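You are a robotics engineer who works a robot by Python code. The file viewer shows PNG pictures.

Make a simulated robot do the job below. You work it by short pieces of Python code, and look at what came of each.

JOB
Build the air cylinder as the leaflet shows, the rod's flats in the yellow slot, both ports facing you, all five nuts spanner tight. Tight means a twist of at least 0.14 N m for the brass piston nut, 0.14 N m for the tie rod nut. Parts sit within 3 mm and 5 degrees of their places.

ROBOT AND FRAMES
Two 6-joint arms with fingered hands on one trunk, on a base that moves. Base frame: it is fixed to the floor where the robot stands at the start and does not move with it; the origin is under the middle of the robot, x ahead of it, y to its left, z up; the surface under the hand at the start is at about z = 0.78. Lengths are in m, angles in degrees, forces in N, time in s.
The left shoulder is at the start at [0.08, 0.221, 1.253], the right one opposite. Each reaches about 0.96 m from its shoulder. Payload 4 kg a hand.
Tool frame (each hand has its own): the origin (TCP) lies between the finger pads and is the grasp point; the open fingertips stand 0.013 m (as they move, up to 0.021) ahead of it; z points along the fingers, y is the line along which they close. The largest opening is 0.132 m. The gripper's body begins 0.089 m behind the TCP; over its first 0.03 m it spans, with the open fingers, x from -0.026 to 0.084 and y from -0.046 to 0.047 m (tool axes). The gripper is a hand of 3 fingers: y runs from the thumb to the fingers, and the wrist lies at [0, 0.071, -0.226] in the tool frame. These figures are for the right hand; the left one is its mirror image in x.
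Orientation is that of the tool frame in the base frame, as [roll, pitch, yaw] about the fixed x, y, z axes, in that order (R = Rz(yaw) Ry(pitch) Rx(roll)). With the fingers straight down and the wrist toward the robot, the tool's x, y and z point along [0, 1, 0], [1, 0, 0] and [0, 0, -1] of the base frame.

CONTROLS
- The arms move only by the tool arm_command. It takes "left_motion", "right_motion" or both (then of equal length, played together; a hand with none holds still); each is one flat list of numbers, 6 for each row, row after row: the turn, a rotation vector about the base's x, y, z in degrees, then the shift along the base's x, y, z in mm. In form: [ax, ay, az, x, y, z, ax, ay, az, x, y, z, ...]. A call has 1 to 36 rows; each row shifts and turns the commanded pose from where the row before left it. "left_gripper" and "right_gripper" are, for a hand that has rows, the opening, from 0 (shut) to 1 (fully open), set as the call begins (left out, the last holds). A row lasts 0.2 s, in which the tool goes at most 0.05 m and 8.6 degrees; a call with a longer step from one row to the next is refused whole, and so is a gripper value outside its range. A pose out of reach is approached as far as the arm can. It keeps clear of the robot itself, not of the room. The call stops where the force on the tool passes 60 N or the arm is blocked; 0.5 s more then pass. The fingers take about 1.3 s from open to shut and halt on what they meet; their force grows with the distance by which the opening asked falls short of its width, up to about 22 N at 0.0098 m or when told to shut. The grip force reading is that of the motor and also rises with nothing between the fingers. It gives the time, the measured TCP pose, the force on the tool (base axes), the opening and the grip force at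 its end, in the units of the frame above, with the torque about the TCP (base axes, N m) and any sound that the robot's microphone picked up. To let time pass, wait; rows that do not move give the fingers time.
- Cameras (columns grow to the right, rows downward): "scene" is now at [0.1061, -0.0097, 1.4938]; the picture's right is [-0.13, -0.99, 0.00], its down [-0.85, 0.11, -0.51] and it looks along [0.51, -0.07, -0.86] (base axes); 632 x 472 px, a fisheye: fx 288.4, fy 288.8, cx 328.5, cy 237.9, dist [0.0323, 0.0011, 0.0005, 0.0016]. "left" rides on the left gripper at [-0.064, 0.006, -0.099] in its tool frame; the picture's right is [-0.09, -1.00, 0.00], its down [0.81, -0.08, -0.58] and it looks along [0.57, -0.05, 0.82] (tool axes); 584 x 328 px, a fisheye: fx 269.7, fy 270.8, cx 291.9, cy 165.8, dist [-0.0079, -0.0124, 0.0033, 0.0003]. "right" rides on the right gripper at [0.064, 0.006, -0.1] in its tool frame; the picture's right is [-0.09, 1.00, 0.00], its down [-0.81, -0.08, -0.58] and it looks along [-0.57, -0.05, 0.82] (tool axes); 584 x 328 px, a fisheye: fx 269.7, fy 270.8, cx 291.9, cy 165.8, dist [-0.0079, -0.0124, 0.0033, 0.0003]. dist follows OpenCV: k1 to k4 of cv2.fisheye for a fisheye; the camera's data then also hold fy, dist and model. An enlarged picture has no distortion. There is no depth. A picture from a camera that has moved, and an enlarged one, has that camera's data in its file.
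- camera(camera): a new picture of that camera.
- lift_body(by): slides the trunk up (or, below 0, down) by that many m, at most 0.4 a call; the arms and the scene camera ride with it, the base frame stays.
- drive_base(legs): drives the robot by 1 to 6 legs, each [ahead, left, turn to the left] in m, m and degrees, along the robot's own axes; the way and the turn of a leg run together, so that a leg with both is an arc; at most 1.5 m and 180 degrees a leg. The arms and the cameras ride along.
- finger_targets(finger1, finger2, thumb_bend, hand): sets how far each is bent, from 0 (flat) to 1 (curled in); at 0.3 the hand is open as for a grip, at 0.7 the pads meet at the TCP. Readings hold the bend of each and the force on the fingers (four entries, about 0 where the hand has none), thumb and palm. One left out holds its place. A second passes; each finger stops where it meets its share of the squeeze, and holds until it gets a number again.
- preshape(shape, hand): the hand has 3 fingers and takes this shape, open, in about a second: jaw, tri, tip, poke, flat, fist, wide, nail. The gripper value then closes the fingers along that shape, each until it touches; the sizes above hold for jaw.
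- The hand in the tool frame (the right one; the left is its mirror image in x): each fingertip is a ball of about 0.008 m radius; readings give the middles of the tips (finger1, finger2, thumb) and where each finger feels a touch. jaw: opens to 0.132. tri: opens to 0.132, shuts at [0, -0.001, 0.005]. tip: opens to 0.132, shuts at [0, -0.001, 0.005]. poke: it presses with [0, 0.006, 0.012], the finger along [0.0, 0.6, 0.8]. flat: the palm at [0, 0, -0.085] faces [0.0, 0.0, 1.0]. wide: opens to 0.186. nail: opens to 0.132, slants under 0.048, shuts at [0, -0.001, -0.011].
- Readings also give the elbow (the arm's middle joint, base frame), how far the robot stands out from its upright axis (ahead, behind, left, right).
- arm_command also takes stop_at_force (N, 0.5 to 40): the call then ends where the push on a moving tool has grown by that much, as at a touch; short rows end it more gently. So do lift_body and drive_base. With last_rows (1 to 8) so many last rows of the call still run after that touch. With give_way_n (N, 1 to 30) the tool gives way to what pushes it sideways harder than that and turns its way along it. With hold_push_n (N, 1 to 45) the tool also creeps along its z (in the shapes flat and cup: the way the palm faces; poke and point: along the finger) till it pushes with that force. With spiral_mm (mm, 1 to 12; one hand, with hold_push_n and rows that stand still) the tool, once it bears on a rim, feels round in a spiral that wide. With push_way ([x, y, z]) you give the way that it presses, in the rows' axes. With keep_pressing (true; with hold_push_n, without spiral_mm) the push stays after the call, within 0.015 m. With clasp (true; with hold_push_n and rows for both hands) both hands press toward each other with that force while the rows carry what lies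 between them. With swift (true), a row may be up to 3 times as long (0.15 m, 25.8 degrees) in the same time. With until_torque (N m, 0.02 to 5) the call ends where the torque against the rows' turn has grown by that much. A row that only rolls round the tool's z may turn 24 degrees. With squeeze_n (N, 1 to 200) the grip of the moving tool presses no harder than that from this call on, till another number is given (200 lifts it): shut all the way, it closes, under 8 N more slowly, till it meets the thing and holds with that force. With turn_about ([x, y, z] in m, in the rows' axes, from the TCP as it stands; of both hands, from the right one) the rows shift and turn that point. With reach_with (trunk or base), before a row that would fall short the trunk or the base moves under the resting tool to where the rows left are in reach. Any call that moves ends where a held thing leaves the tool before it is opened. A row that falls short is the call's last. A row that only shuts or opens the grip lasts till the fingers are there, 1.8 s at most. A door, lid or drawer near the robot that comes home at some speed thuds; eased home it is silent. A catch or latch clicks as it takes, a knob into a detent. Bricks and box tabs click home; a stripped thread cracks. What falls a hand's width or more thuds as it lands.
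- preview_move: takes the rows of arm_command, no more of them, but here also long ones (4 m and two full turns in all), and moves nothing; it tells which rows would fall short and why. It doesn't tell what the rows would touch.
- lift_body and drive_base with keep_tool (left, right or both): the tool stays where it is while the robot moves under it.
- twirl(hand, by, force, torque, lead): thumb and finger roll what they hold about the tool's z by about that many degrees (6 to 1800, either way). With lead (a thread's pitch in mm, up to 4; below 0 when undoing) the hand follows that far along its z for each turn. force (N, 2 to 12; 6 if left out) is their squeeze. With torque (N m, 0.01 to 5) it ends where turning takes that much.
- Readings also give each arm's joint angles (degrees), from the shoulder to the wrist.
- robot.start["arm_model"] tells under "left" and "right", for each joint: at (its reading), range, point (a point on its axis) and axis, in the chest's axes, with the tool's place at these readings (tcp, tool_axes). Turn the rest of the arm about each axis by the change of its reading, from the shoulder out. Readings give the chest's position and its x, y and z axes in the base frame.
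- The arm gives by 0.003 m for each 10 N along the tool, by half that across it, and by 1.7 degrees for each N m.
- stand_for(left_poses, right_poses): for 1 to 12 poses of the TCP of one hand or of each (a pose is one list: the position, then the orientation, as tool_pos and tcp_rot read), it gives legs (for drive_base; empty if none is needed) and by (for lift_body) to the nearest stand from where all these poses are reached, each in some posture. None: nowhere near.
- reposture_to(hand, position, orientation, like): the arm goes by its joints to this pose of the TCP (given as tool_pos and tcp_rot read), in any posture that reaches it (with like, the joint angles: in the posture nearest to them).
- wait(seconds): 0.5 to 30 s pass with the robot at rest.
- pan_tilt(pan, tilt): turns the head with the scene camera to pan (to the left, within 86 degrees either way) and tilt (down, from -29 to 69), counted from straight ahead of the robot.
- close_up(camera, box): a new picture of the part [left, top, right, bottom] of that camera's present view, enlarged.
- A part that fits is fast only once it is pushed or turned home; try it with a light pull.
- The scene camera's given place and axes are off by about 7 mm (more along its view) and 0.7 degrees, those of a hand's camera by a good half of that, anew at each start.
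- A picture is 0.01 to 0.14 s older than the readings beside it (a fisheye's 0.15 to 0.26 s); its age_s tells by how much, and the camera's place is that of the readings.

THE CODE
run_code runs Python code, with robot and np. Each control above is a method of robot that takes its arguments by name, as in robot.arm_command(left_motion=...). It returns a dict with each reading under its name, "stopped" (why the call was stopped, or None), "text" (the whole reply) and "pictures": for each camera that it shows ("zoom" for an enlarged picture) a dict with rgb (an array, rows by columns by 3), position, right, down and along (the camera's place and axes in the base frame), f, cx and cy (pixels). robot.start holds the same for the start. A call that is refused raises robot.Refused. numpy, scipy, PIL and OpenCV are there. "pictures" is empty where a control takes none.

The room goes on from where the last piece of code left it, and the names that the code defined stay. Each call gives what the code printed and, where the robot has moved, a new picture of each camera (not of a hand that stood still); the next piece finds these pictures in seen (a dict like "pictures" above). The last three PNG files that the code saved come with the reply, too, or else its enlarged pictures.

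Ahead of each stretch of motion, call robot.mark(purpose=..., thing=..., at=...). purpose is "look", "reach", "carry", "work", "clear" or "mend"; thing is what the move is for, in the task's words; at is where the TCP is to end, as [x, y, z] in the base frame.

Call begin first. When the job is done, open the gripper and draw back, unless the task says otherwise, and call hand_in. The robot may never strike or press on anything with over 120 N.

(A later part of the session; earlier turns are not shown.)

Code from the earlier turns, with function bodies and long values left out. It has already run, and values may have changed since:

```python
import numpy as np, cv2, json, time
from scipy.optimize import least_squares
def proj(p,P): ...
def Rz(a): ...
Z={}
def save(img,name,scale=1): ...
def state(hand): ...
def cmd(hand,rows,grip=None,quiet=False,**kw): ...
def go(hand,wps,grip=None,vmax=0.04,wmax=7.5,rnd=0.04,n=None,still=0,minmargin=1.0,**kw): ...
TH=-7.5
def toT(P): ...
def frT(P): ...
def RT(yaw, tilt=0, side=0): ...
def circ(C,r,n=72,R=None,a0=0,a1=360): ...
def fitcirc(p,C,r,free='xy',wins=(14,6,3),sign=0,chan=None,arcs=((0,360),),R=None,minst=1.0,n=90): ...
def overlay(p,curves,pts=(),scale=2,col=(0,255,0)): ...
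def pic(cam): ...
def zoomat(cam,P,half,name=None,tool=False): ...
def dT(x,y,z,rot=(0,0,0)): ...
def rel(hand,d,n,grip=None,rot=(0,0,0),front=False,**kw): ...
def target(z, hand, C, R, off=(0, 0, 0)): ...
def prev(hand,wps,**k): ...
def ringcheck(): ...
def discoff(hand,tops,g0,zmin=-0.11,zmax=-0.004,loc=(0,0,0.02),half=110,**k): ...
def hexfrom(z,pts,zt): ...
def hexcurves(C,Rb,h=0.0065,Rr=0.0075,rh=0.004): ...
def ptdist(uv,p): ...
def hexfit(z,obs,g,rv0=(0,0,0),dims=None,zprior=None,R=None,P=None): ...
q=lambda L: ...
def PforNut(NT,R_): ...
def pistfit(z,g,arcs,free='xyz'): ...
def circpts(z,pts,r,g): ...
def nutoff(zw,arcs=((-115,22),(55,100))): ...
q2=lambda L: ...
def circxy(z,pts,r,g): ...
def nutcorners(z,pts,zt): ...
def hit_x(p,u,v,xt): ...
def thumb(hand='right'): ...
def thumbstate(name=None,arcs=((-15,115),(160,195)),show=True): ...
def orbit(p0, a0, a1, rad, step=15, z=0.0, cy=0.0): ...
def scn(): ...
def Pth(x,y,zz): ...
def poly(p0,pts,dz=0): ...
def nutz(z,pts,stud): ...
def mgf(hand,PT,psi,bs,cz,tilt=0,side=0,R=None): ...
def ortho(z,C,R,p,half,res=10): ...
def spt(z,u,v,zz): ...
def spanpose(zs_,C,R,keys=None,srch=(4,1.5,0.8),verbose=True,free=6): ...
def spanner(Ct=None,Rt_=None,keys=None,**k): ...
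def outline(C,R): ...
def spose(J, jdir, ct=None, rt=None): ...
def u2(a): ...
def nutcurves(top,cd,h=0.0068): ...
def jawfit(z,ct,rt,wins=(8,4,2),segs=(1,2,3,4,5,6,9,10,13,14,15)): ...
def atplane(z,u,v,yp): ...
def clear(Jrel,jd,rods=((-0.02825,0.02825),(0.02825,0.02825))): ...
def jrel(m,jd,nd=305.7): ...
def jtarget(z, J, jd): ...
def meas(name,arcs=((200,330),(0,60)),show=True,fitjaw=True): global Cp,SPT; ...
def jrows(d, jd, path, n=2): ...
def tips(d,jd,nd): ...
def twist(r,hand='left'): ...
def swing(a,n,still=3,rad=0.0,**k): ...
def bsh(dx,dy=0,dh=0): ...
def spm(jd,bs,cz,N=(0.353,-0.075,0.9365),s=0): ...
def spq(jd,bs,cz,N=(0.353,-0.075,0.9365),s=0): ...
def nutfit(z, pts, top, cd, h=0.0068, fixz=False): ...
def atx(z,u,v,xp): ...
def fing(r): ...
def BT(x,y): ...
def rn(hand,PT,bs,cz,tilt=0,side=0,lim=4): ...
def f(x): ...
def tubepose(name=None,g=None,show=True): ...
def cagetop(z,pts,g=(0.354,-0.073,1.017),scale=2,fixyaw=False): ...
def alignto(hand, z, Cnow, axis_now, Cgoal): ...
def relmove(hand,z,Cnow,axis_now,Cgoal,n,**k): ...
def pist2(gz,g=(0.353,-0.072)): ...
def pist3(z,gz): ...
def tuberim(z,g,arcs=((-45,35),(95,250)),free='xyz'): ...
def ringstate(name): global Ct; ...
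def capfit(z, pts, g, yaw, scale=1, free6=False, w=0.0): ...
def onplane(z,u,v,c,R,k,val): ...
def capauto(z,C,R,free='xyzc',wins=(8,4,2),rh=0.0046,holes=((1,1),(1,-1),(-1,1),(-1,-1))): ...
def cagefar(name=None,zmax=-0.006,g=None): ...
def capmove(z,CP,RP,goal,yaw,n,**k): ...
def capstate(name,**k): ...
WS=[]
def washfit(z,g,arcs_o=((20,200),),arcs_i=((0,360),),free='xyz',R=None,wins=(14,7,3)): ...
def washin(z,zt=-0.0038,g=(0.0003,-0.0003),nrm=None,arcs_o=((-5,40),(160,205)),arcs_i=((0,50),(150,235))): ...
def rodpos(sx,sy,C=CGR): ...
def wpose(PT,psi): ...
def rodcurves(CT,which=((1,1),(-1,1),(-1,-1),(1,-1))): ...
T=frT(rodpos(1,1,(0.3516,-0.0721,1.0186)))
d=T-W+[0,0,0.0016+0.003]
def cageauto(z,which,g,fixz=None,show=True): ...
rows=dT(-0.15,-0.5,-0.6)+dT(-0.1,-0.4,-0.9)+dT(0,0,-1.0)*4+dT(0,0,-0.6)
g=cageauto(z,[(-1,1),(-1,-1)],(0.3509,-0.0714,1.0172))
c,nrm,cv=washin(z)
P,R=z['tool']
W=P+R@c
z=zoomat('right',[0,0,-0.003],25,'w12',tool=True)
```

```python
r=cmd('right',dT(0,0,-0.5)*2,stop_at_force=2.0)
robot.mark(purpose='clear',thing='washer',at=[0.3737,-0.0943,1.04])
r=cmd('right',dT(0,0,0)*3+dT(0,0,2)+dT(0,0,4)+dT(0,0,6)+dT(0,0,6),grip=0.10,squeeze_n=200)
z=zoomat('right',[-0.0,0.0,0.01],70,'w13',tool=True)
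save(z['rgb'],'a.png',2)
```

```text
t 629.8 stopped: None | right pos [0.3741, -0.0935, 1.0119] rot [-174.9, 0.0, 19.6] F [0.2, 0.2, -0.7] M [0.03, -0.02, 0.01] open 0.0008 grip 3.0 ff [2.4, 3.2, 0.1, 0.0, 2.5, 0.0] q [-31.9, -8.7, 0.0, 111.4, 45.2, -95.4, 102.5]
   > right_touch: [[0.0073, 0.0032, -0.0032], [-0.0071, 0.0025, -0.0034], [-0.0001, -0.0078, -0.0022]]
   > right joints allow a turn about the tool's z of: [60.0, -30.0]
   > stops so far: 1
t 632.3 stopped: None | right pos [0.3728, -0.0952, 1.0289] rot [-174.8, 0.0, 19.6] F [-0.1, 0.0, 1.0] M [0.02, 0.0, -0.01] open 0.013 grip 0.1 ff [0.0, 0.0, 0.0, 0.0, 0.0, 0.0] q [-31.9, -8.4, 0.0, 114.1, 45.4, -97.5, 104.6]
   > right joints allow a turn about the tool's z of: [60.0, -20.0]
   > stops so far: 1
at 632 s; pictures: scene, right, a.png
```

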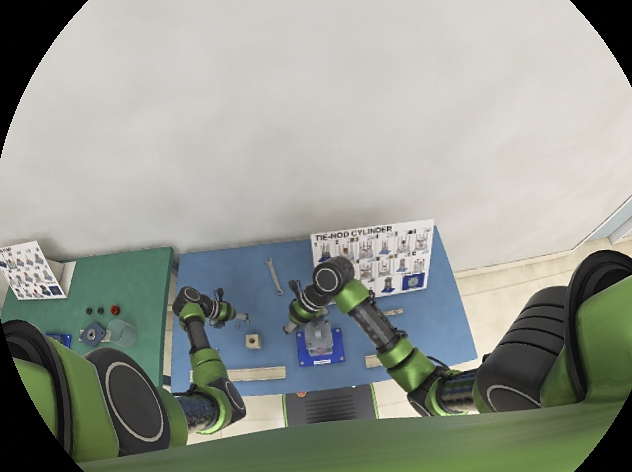

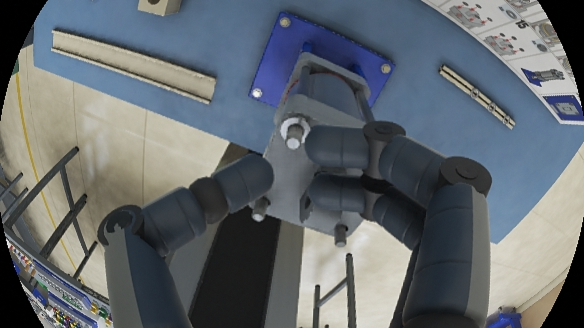

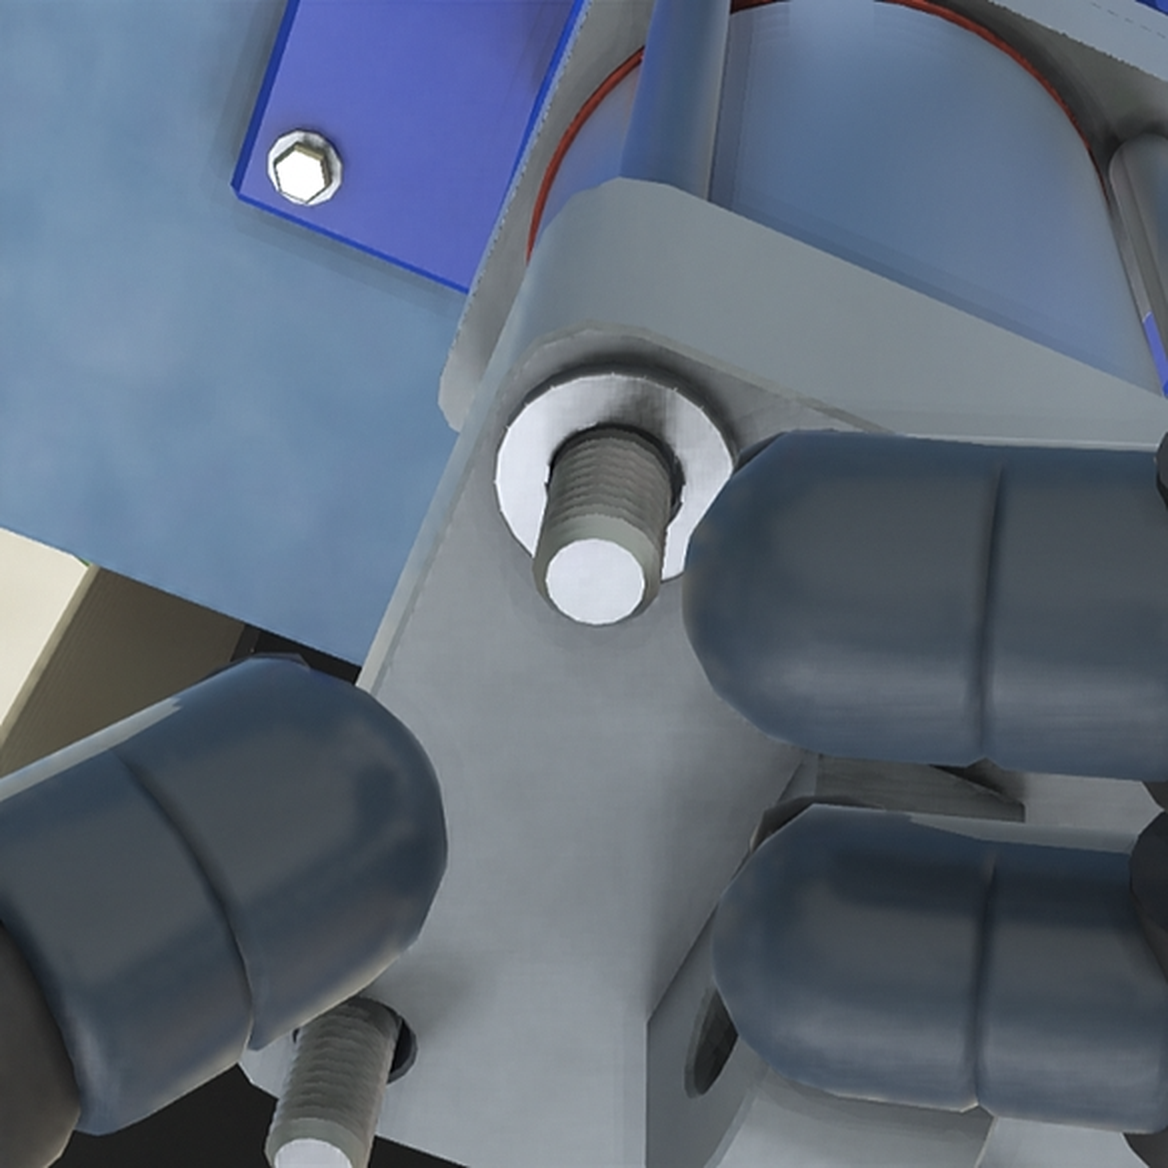

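```python
print(WS)
R5=RT(0,0,5)
def whover(k,h=0.017): return frT([WS[k][0],WS[k][1],0.789]) if len(WS[k])==2 else np.array(WS[k])
print([toT(w) for w in WS] if abs(WS[1][0]-0.4409)>0.002 else 'bench')
```

```text
[array([ 0.4065, -0.2922,  0.79  ]), array([ 0.4006, -0.335 ,  0.79  ]), array([ 0.3947, -0.3778,  0.79  ]), array([ 0.3888, -0.4206,  0.79  ])]
[array([ 0.4411, -0.2367,  0.79  ]), array([ 0.4409, -0.2798,  0.79  ]), array([ 0.4406, -0.323 ,  0.79  ]), array([ 0.4403, -0.3662,  0.79  ])]
at 632 s; pictures: none, as the robot has not moved
```

```python
WOFF=np.array([0.0002,-0.0003,0.0005])
def whov(k): return np.array([WS[k][0],WS[k][1],0.789])-R5@WOFF+[0,0,0.0155]
def toWasher(k,first):
    H=whov(k); robot.mark(purpose='reach',thing='washer',at=[float(x) for x in H-[0,0,0.02]])
    P0,R0=state('right')
    wps=first+[(H+[0,0,0.09],R5),(H,R5)]
    print(prev('right',wps)); 
    return go('right',wps,grip=0.10,rnd=0.05)
P0,R0=state('right')
r=toWasher(1,[(P0+frT([0.005,-0.005,0.03]),None),(frT([0.42,-0.24,1.055]),RT(8,0,5))])
z=zoomat('right',[0,0,0.012],45,'w14',tool=True)
C,Rb,cv=washfit(z,np.array([WS[1][0],WS[1][1],0.789]))
save(overlay(z,cv),'a.png')
```

```text
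((np.float64(3.5), np.float64(9.1), array([ 14.,  -5.,   0.,  72.,  44., -83.,  64.])), 13, 'every row is in reach')
t 635.5 stopped: None | right pos [0.4001, -0.335, 0.8052] rot [-175.2, -0.3, -7.3] F [0.4, -0.5, 0.4] M [-0.03, -0.01, 0.02] open 0.0131 grip 0.1 ff [0.1, 0.0, 0.0, 0.0, 0.0, 0.0] q [14.0, -6.0, 0.0, 73.3, 43.7, -83.2, 64.0]
   > right joints allow a turn about the tool's z of: [80.0, -260.0]
   > stops so far: 1
washer [ 0.4411 -0.2801  0.7903] in tool [ 2.6  3.  15.5] normal in tool [ 0.004 -0.085 -0.996] {'med': 0.33, 'n': 102, 'inl': 75}
at 636 s; pictures: scene, right, a.png
```

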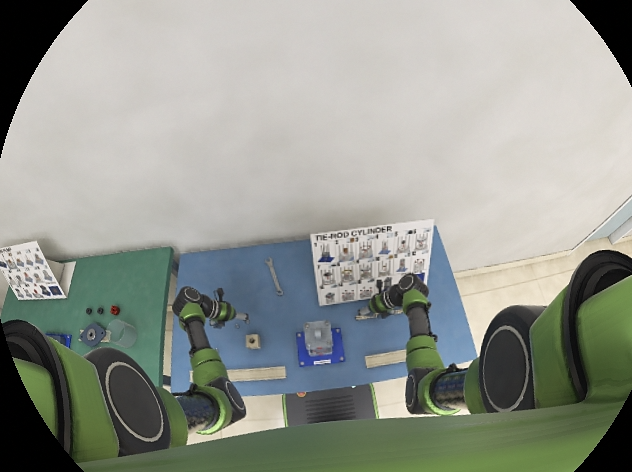

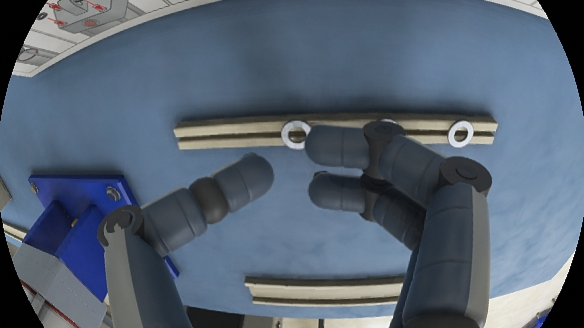

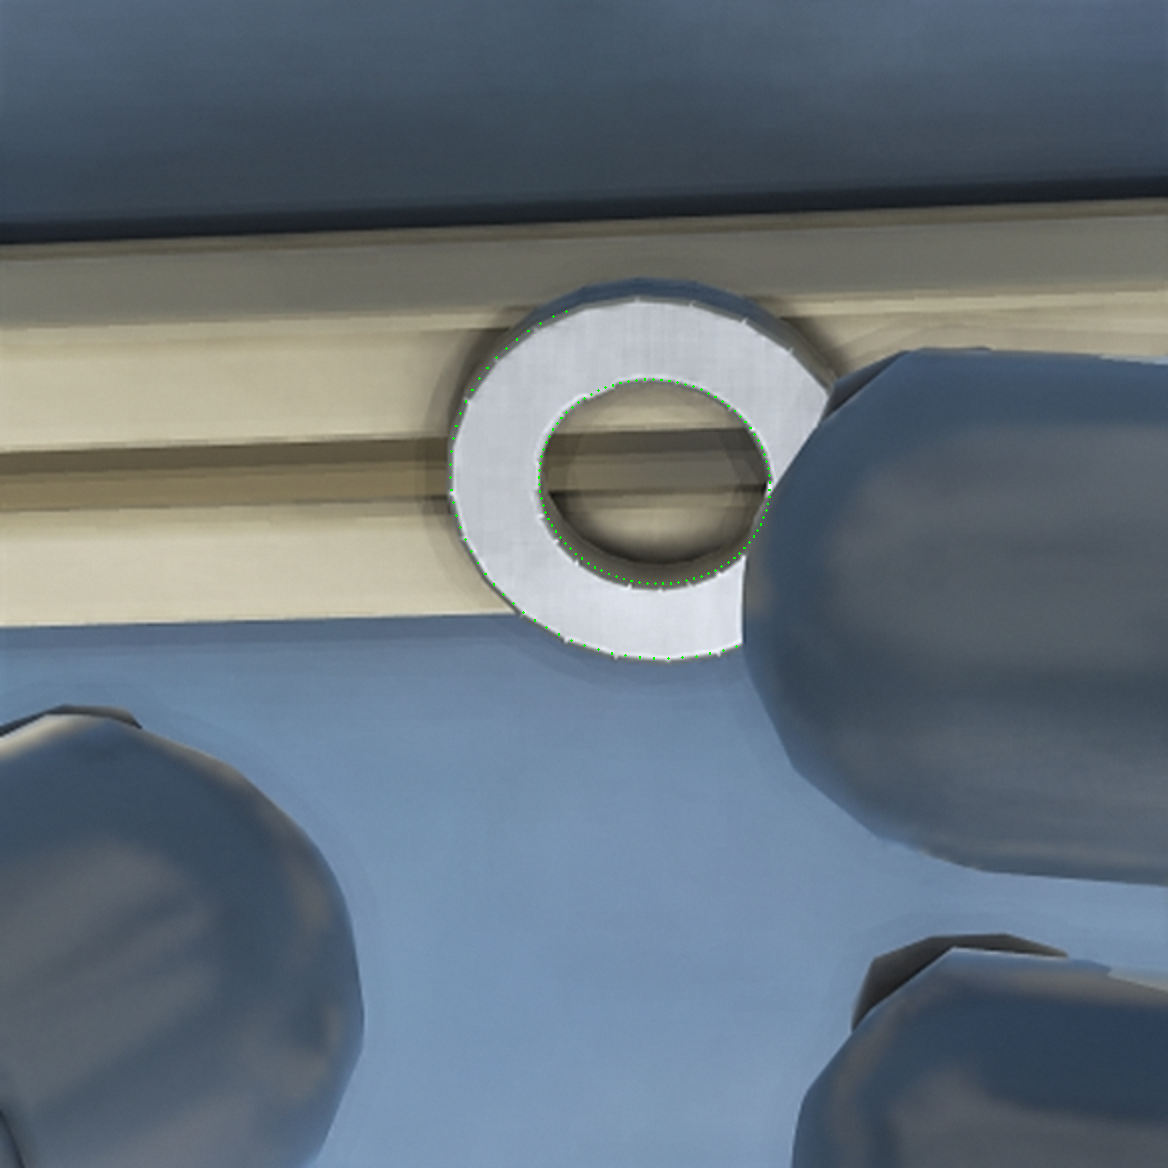

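```python
Pg=target(z,'right',C,R5,WOFF+[0,0,0.0005]); print(Pg, Pg-state('right')[0])
r=rel('right',Pg-state('right')[0],6,grip=0.065,front=True)
z=zoomat('right',[0,0,0.0],35,'w15',tool=True)
C,Rb,cv=washfit(z,C,arcs_o=((10,60),(150,205)),arcs_i=((0,235),))
save(overlay(z,cv),'a.png')
```

```text
[ 0.4023 -0.3373  0.7905] [ 0.0022 -0.0023 -0.0147]
t 637.1 stopped: None | right pos [0.4031, -0.3369, 0.7902] rot [-175.2, -0.2, -7.4] F [-0.9, 0.3, -0.6] M [0.02, -0.04, 0.04] open 0.0088 grip 0.0 ff [0.0, 0.1, 0.0, 0.1, 0.0, 0.1] q [14.3, -4.3, 0.0, 68.8, 43.8, -81.4, 61.8]
   > right joints allow a turn about the tool's z of: [80.0, -250.0]
   > stops so far: 1
washer [ 0.4414 -0.2802  0.79  ] in tool [ 1.8 -0.3  0.5] normal in tool [ 0.003 -0.085 -0.996] {'med': 0.36, 'n': 60, 'inl': 46}
at 637 s; pictures: scene, right, a.png
```

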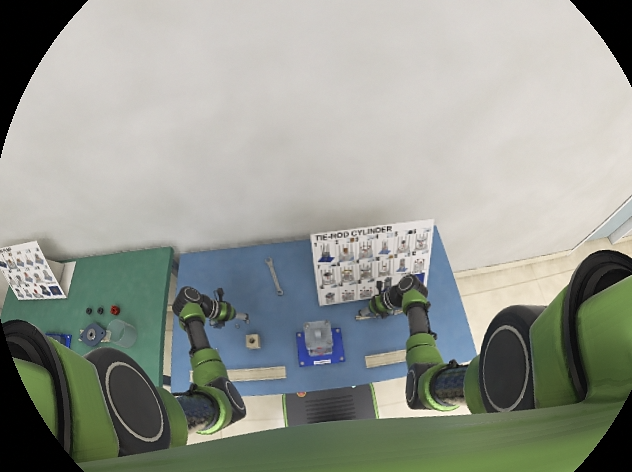

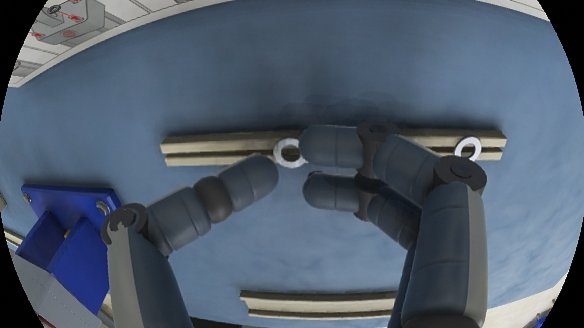

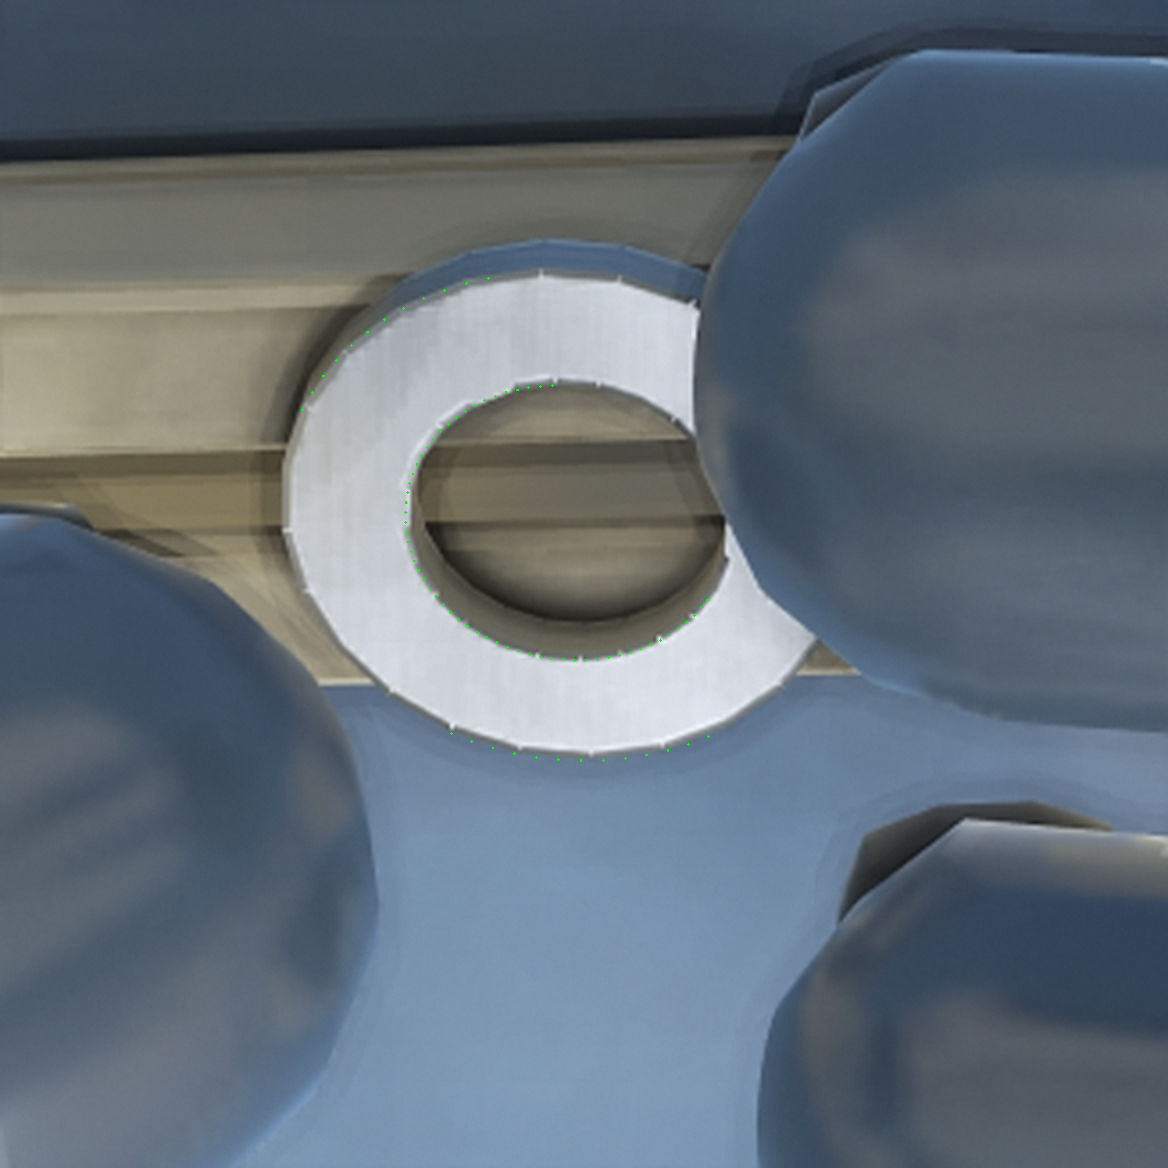

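```python
r=cmd('right',dT(1.5,0,-0.3)+dT(0,0,-0.7)+dT(0,0,0)*2,hold_push_n=2.5)
z=zoomat('right',[0,0,-0.003],35,'w16',tool=True)
c,nrm,cv=washin(z)
save(overlay(z,cv),'a.png')
```

```text
t 638.1 stopped: None | right pos [0.4037, -0.3377, 0.7869] rot [-175.2, -0.3, -7.4] F [0.2, -0.2, 1.6] M [0.01, 0.01, -0.02] open 0.0088 grip 0.1 ff [0.0, 1.2, 0.0, 0.1, 0.0, 0.1] q [14.2, -3.7, 0.0, 67.2, 44.0, -80.6, 61.3]
   > left_mean force: [-0.52, 0.31, 0.24]
   > right_mean force: [-0.31, 0.21, 0.42]
   > right_touch: [-, [-0.0089, 0.0151, -0.0025], -]
   > right joints allow a turn about the tool's z of: [80.0, -250.0]
   > stops so far: 1
washer in tool [-0.46 -0.55 -3.78] {'med': 0.2, 'n': 37, 'inl': 33}
at 638 s; pictures: scene, right, a.png
```

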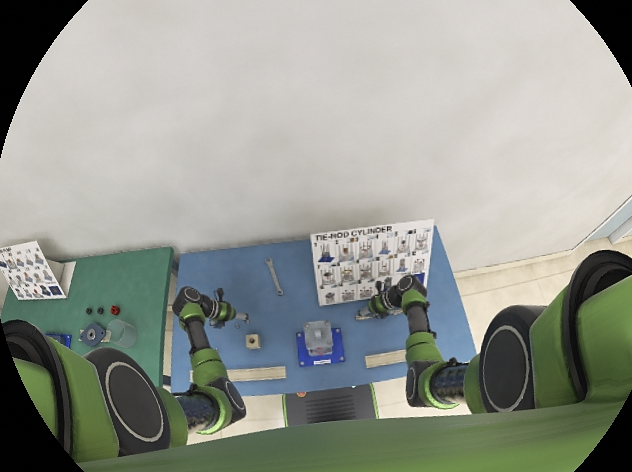

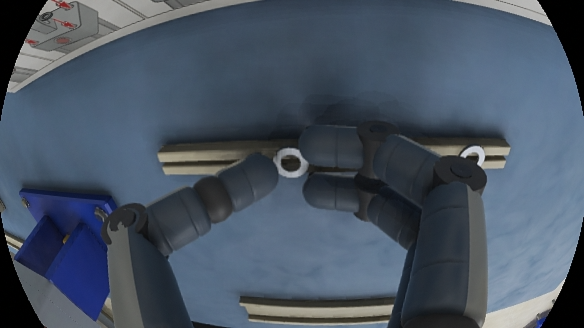

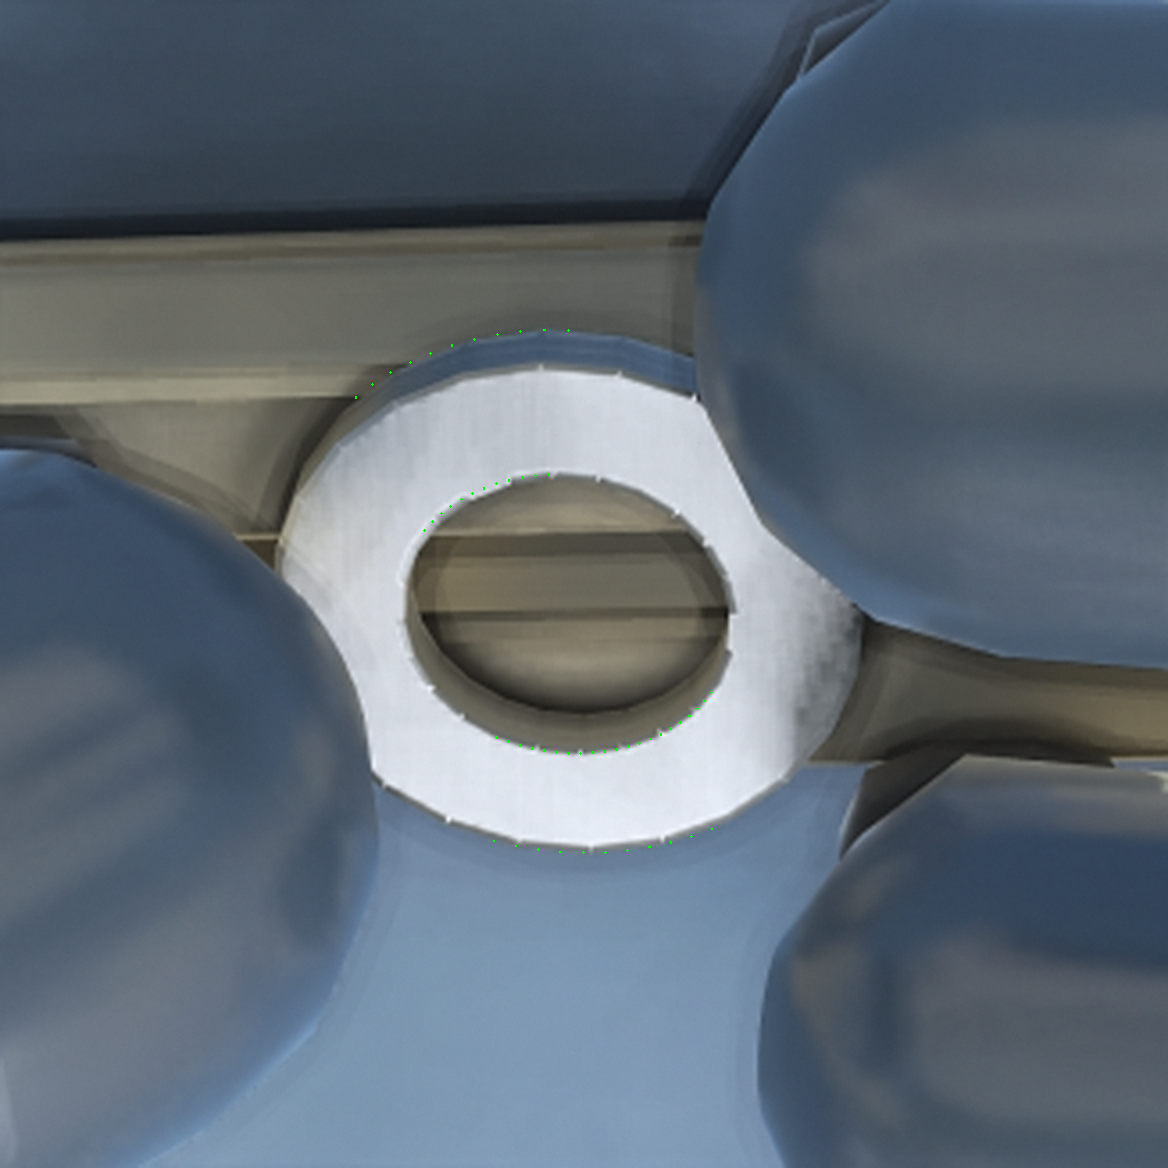

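```python
P,R=z['tool']
C,Rb,cv=washfit(z,P+R@np.array([-0.001,-0.0006,-0.0028]),arcs_o=((-20,60),(140,230)),arcs_i=((0,360),))
save(overlay(z,cv),'a.png')
```

```text
washer [ 0.4421 -0.2804  0.789 ] in tool [-0.7 -0.5 -3.1] normal in tool [ 0.004 -0.082 -0.997] {'med': 0.38, 'n': 84, 'inl': 63}
at 638 s; pictures: a.png
```

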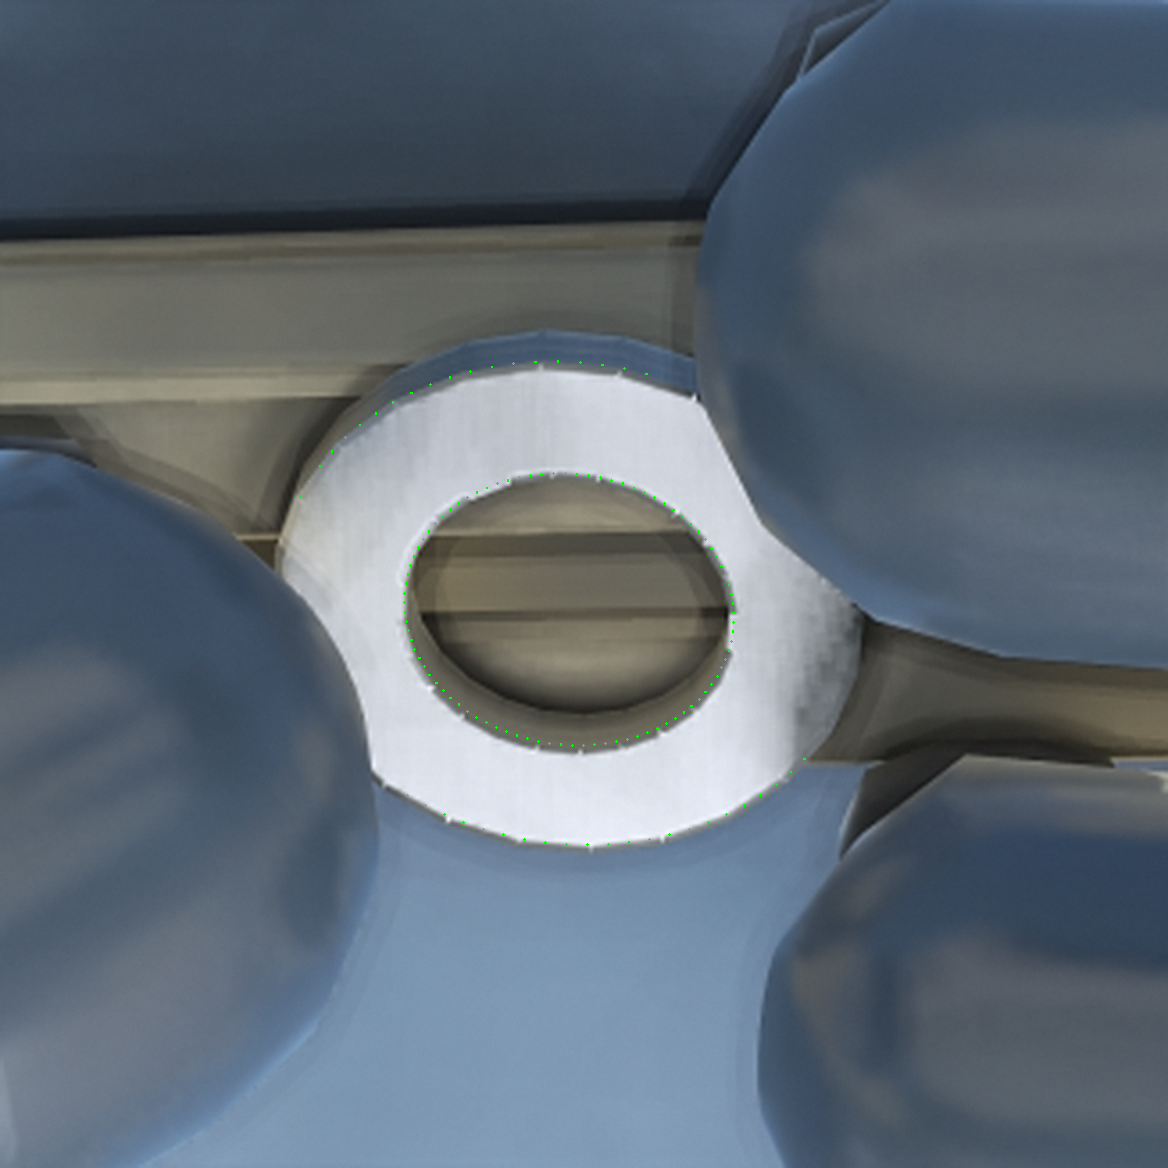

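```python
r=cmd('right',dT(-0.4,0,0)+dT(0,0,0)*2,hold_push_n=2.5)
r=cmd('right',dT(0,0,0)*6,grip=0,squeeze_n=3,hold_push_n=2.5)
z=zoomat('right',[0,0,-0.003],35,'w17',tool=True)
c,nrm,cv=washin(z)
save(overlay(z,cv),'a.png')
```

```text
t 639.0 stopped: None | right pos [0.4056, -0.3363, 0.7855] rot [-175.2, -0.3, -7.4] F [-0.2, -0.1, 3.2] M [0.02, 0.01, 0.01] open 0.0093 grip 0.2 ff [0.1, 1.3, 0.1, 0.1, 1.8, 0.0] q [14.1, -3.6, 0.0, 66.9, 44.0, -80.4, 61.1]
   > left_mean force: [0.48, 0.02, -0.1]
   > right_mean force: [-0.42, -0.2, 0.89]
   > right_touch: [-, [-0.0074, 0.015, -0.0039], [-0.003, -0.0119, -0.0019]]
   > right joints allow a turn about the tool's z of: [80.0, -250.0]
   > stops so far: 1
t 640.4 stopped: None | right pos [0.403, -0.3363, 0.786] rot [-175.2, -0.3, -7.4] F [1.1, 0.5, 2.0] M [0.03, 0.01, 0.0] open 0.0016 grip 3.1 ff [3.8, 3.3, 0.0, 0.0, 4.8, 0.1] q [14.3, -3.7, 0.0, 67.2, 44.0, -80.5, 61.1]
   > left_mean force: [-0.37, -0.09, 0.09]
   > right_mean force: [0.28, 0.63, 3.08]
   > right_touch: [[0.007, 0.0031, -0.0028], [-0.0072, 0.0028, -0.0042], [0.0007, -0.0073, -0.0013]]
   > right joints allow a turn about the tool's z of: [80.0, -250.0]
   > stops so far: 1
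washer in tool [ 0.03 -0.13 -3.81] {'med': 0.87, 'n': 40, 'inl': 24}
at 640 s; pictures: scene, right, a.png
```

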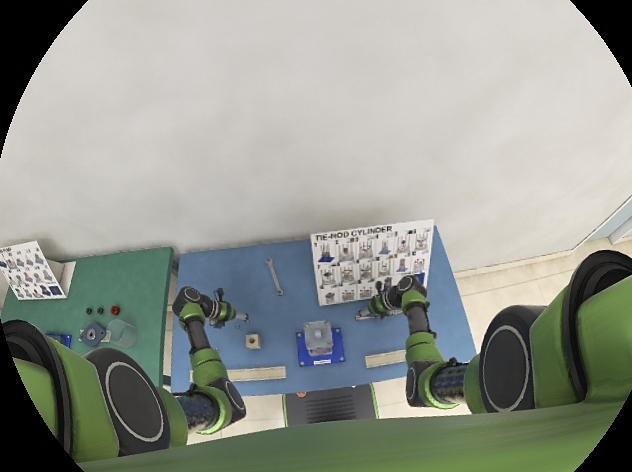

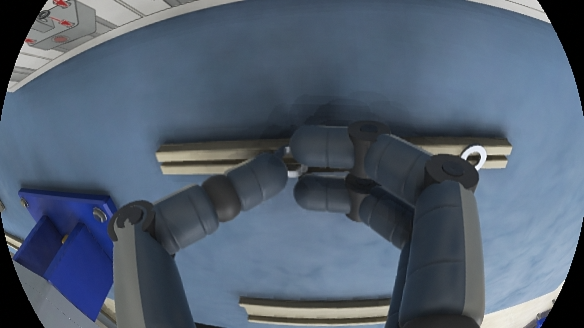

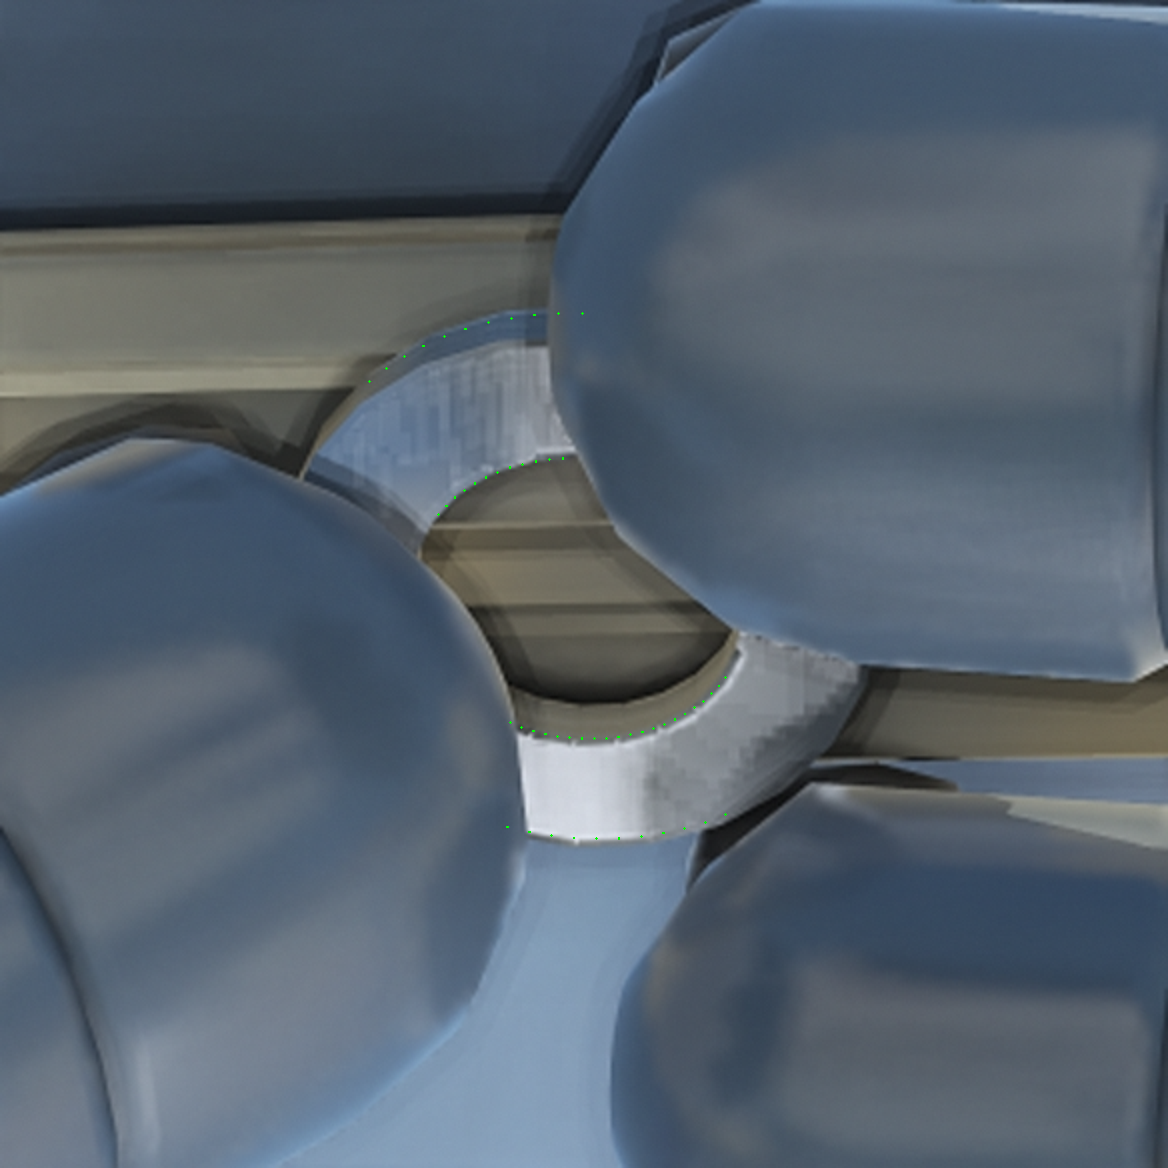

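```python
robot.mark(purpose='carry',thing='washer',at=[float(x) for x in wpose(rodpos(-1,1),-25)[0]])
r=cmd('right',dT(0,0,1.5)*2+dT(0,0,3)*2+dT(0,0,5)*2)
z=zoomat('right',[0,0,-0.003],35,'w18',tool=True)
c,nrm,cv=washin(z)
save(overlay(z,cv),'a.png')
```

```text
t 642.1 stopped: None | right pos [0.4039, -0.3369, 0.804] rot [-175.1, -0.3, -7.2] F [0.6, -0.2, 0.5] M [0.01, 0.01, -0.03] open 0.0016 grip 2.9 ff [3.7, 3.4, 0.1, 0.0, 3.2, 0.0] q [14.2, -5.4, 0.0, 72.5, 43.6, -83.2, 63.7]
   > right_touch: [[0.007, 0.0033, -0.0026], [-0.0071, 0.0027, -0.0042], [0.0014, -0.0071, -0.0021]]
   > right joints allow a turn about the tool's z of: [80.0, -260.0]
   > stops so far: 1
washer in tool [-0.14 -0.23 -3.81] {'med': 0.68, 'n': 41, 'inl': 24}
at 642 s; pictures: scene, right, a.png
```

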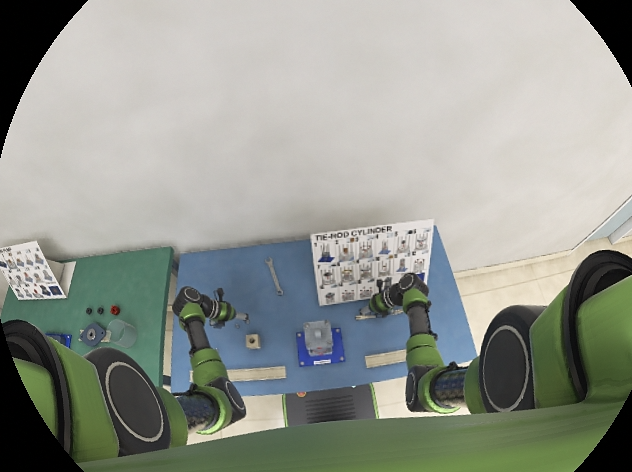

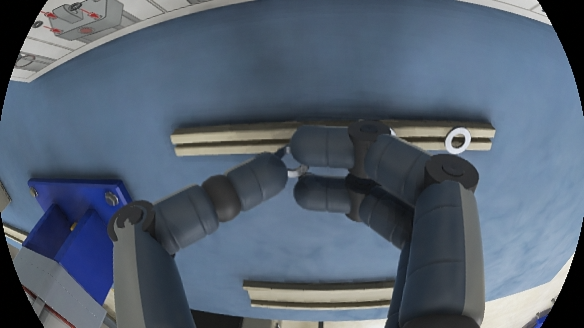

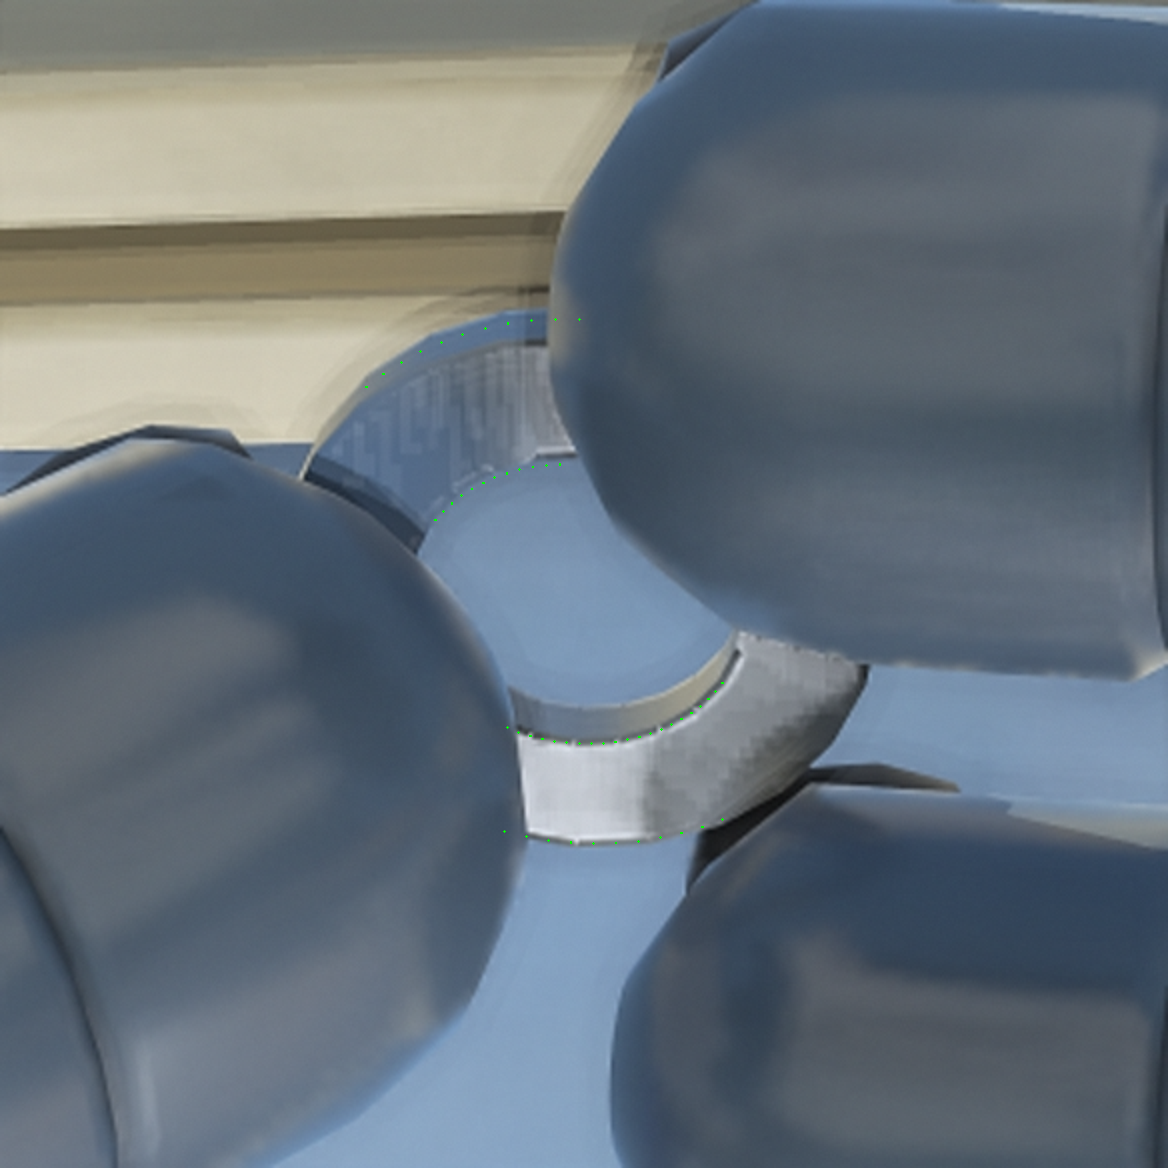

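```python
wt=np.array([0.0,-0.0002,-0.0038]); CG2=(0.3518,-0.0721,1.0175)
def carryW(sx,sy,psi,h=0.008):
    P0,R0=state('right'); Pg,Rg=wpose(rodpos(sx,sy,CG2)+[0,0,0.0016+h],psi)
    wps=[(P0+[0,0,0.10],None),(frT([0.42,-0.25,1.055]),wpose([0,0,0],psi*0.5)[1]),(Pg+[0,0,0.034],Rg),(Pg,Rg)]
    print(prev('right',wps,vmax=0.027,rnd=0.03))
    return go('right',wps,vmax=0.027,rnd=0.03)
r=carryW(-1,1,-25)
z=zoomat('right',[0.012,0.012,0.005],95,'w19',tool=True)
c,nrm,cv=washin(z)
save(overlay(z,rodcurves(CG2)+list(cv)),'a.png')
```

```text
((np.float64(7.6), np.float64(8.8), array([-51., -25.,   0., 126.,  12., -58., 164.])), 20, 'every row is in reach')
t 646.6 stopped: None | right pos [0.3177, -0.0852, 1.0233] rot [-175.2, 0.3, -32.7] F [0.4, 0.4, -0.1] M [0.0, -0.01, 0.0] open 0.0016 grip 2.9 ff [3.3, 2.9, 0.0, 0.0, 2.8, 0.0] q [-51.4, -24.7, 0.0, 126.1, 11.3, -57.9, 164.6]
   > right_touch: [[0.0072, 0.0037, -0.0026], [-0.0073, 0.0023, -0.004], [0.0014, -0.0071, -0.0022]]
   > right joints allow a turn about the tool's z of: [0.0, -90.0]
   > stops so far: 1
washer in tool [ 0.23 -0.22 -3.81] {'med': 0.64, 'n': 44, 'inl': 30}
at 647 s; pictures: scene, right, a.png
```

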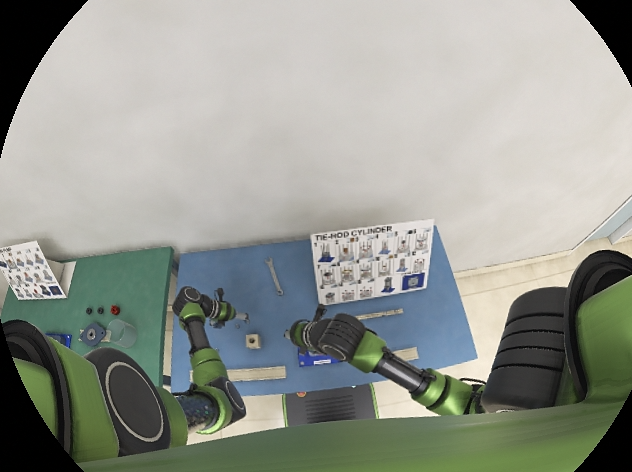

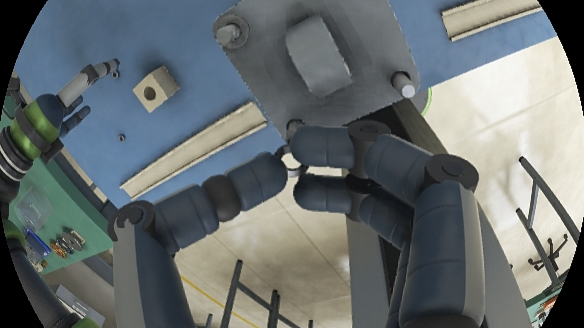

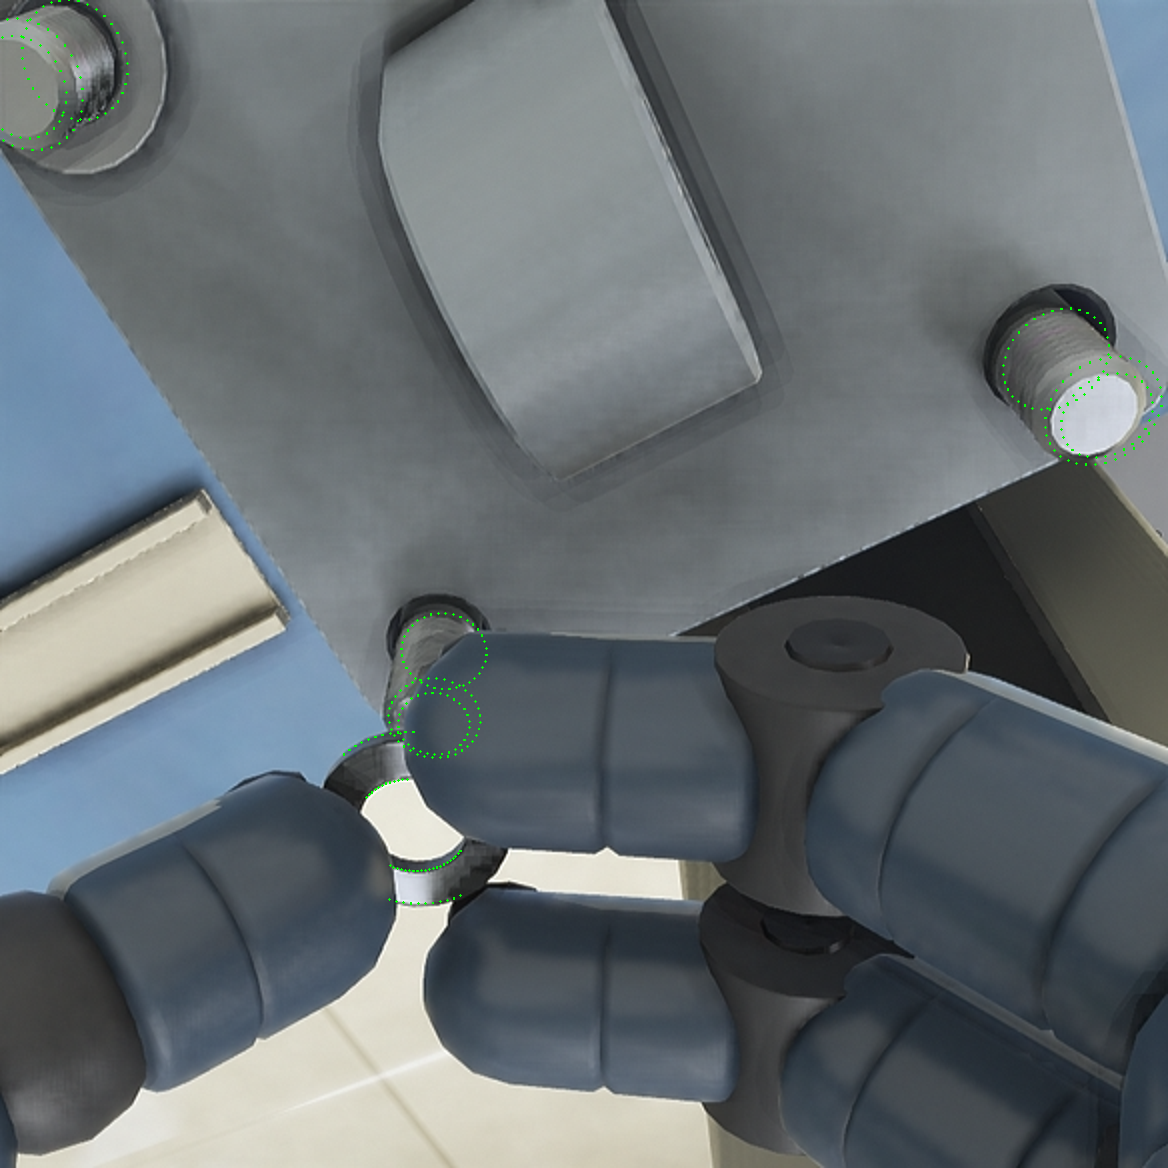

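```python
def cagemulti(hand,which,g,show=True,fixz=0.1,yaww=2,name='b.png'):
    obs=[];ims=[]
    for sx,sy in which:
        T=frT(rodpos(sx,sy,g)); z=zoomat(hand,T,24)
        C,rr,i=fitcirc(z,T,0.003,free='xy',wins=(36,16,6),sign=0)
        C,rr,i=fitcirc(z,C,0.003,free='xyr',wins=(6,3),sign=0)
        obs.append((z,proj(z,C),sx,sy)); ims.append(overlay(z,[circ(C,rr,40)],scale=1))
        if show: print((sx,sy),toT(C),round(rr*1000,2),i)
    g0=frT(g)
    def f(x):
        return np.concatenate([(proj(z,g0+x[:3]/1000+Rz(TH+x[3])@np.array([sx*0.02825,sy*0.02825,0]))-uv)*800/z['f'] for z,uv,sx,sy in obs]+[[(x[3]+0.35)*yaww,x[2]*fixz]])
    s=least_squares(f,np.zeros(4)); c=toT(g0+s.x[:3]/1000); print('cage',c,'yaw',s.x[3].round(2),'res',np.abs(s.fun).max().round(2))
    H=max(i.shape[0] for i in ims); save(np.hstack([np.pad(i,((0,H-i.shape[0]),(0,0),(0,0))) for i in ims]),name)
    return c
g=cagemulti('right',[(1,1),(-1,-1)],(0.3521,-0.0717,1.0175))
P,R=z['tool']; W=P+R@c
print(toT(frT(rodpos(-1,1,g))-W)*1000)
z=zoomat('right',[0.002,0,0.004],35,'w20',tool=True)
save(overlay(z,rodcurves(g)+list(cv)),'a.png')
```

```text
(1, 1) [ 0.3803 -0.043   1.0175] 3.05 {'rms': 0.79, 'n': 36, 'inl': 23}
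(-1, -1) [ 0.3239 -0.0994  1.0175] 2.94 {'rms': 0.25, 'n': 90, 'inl': 90}
cage [ 0.3521 -0.0712  1.0173] yaw -0.03 res 0.64
[  2.5009  -1.4639 -11.232 ]
at 647 s; pictures: b.png, a.png
```

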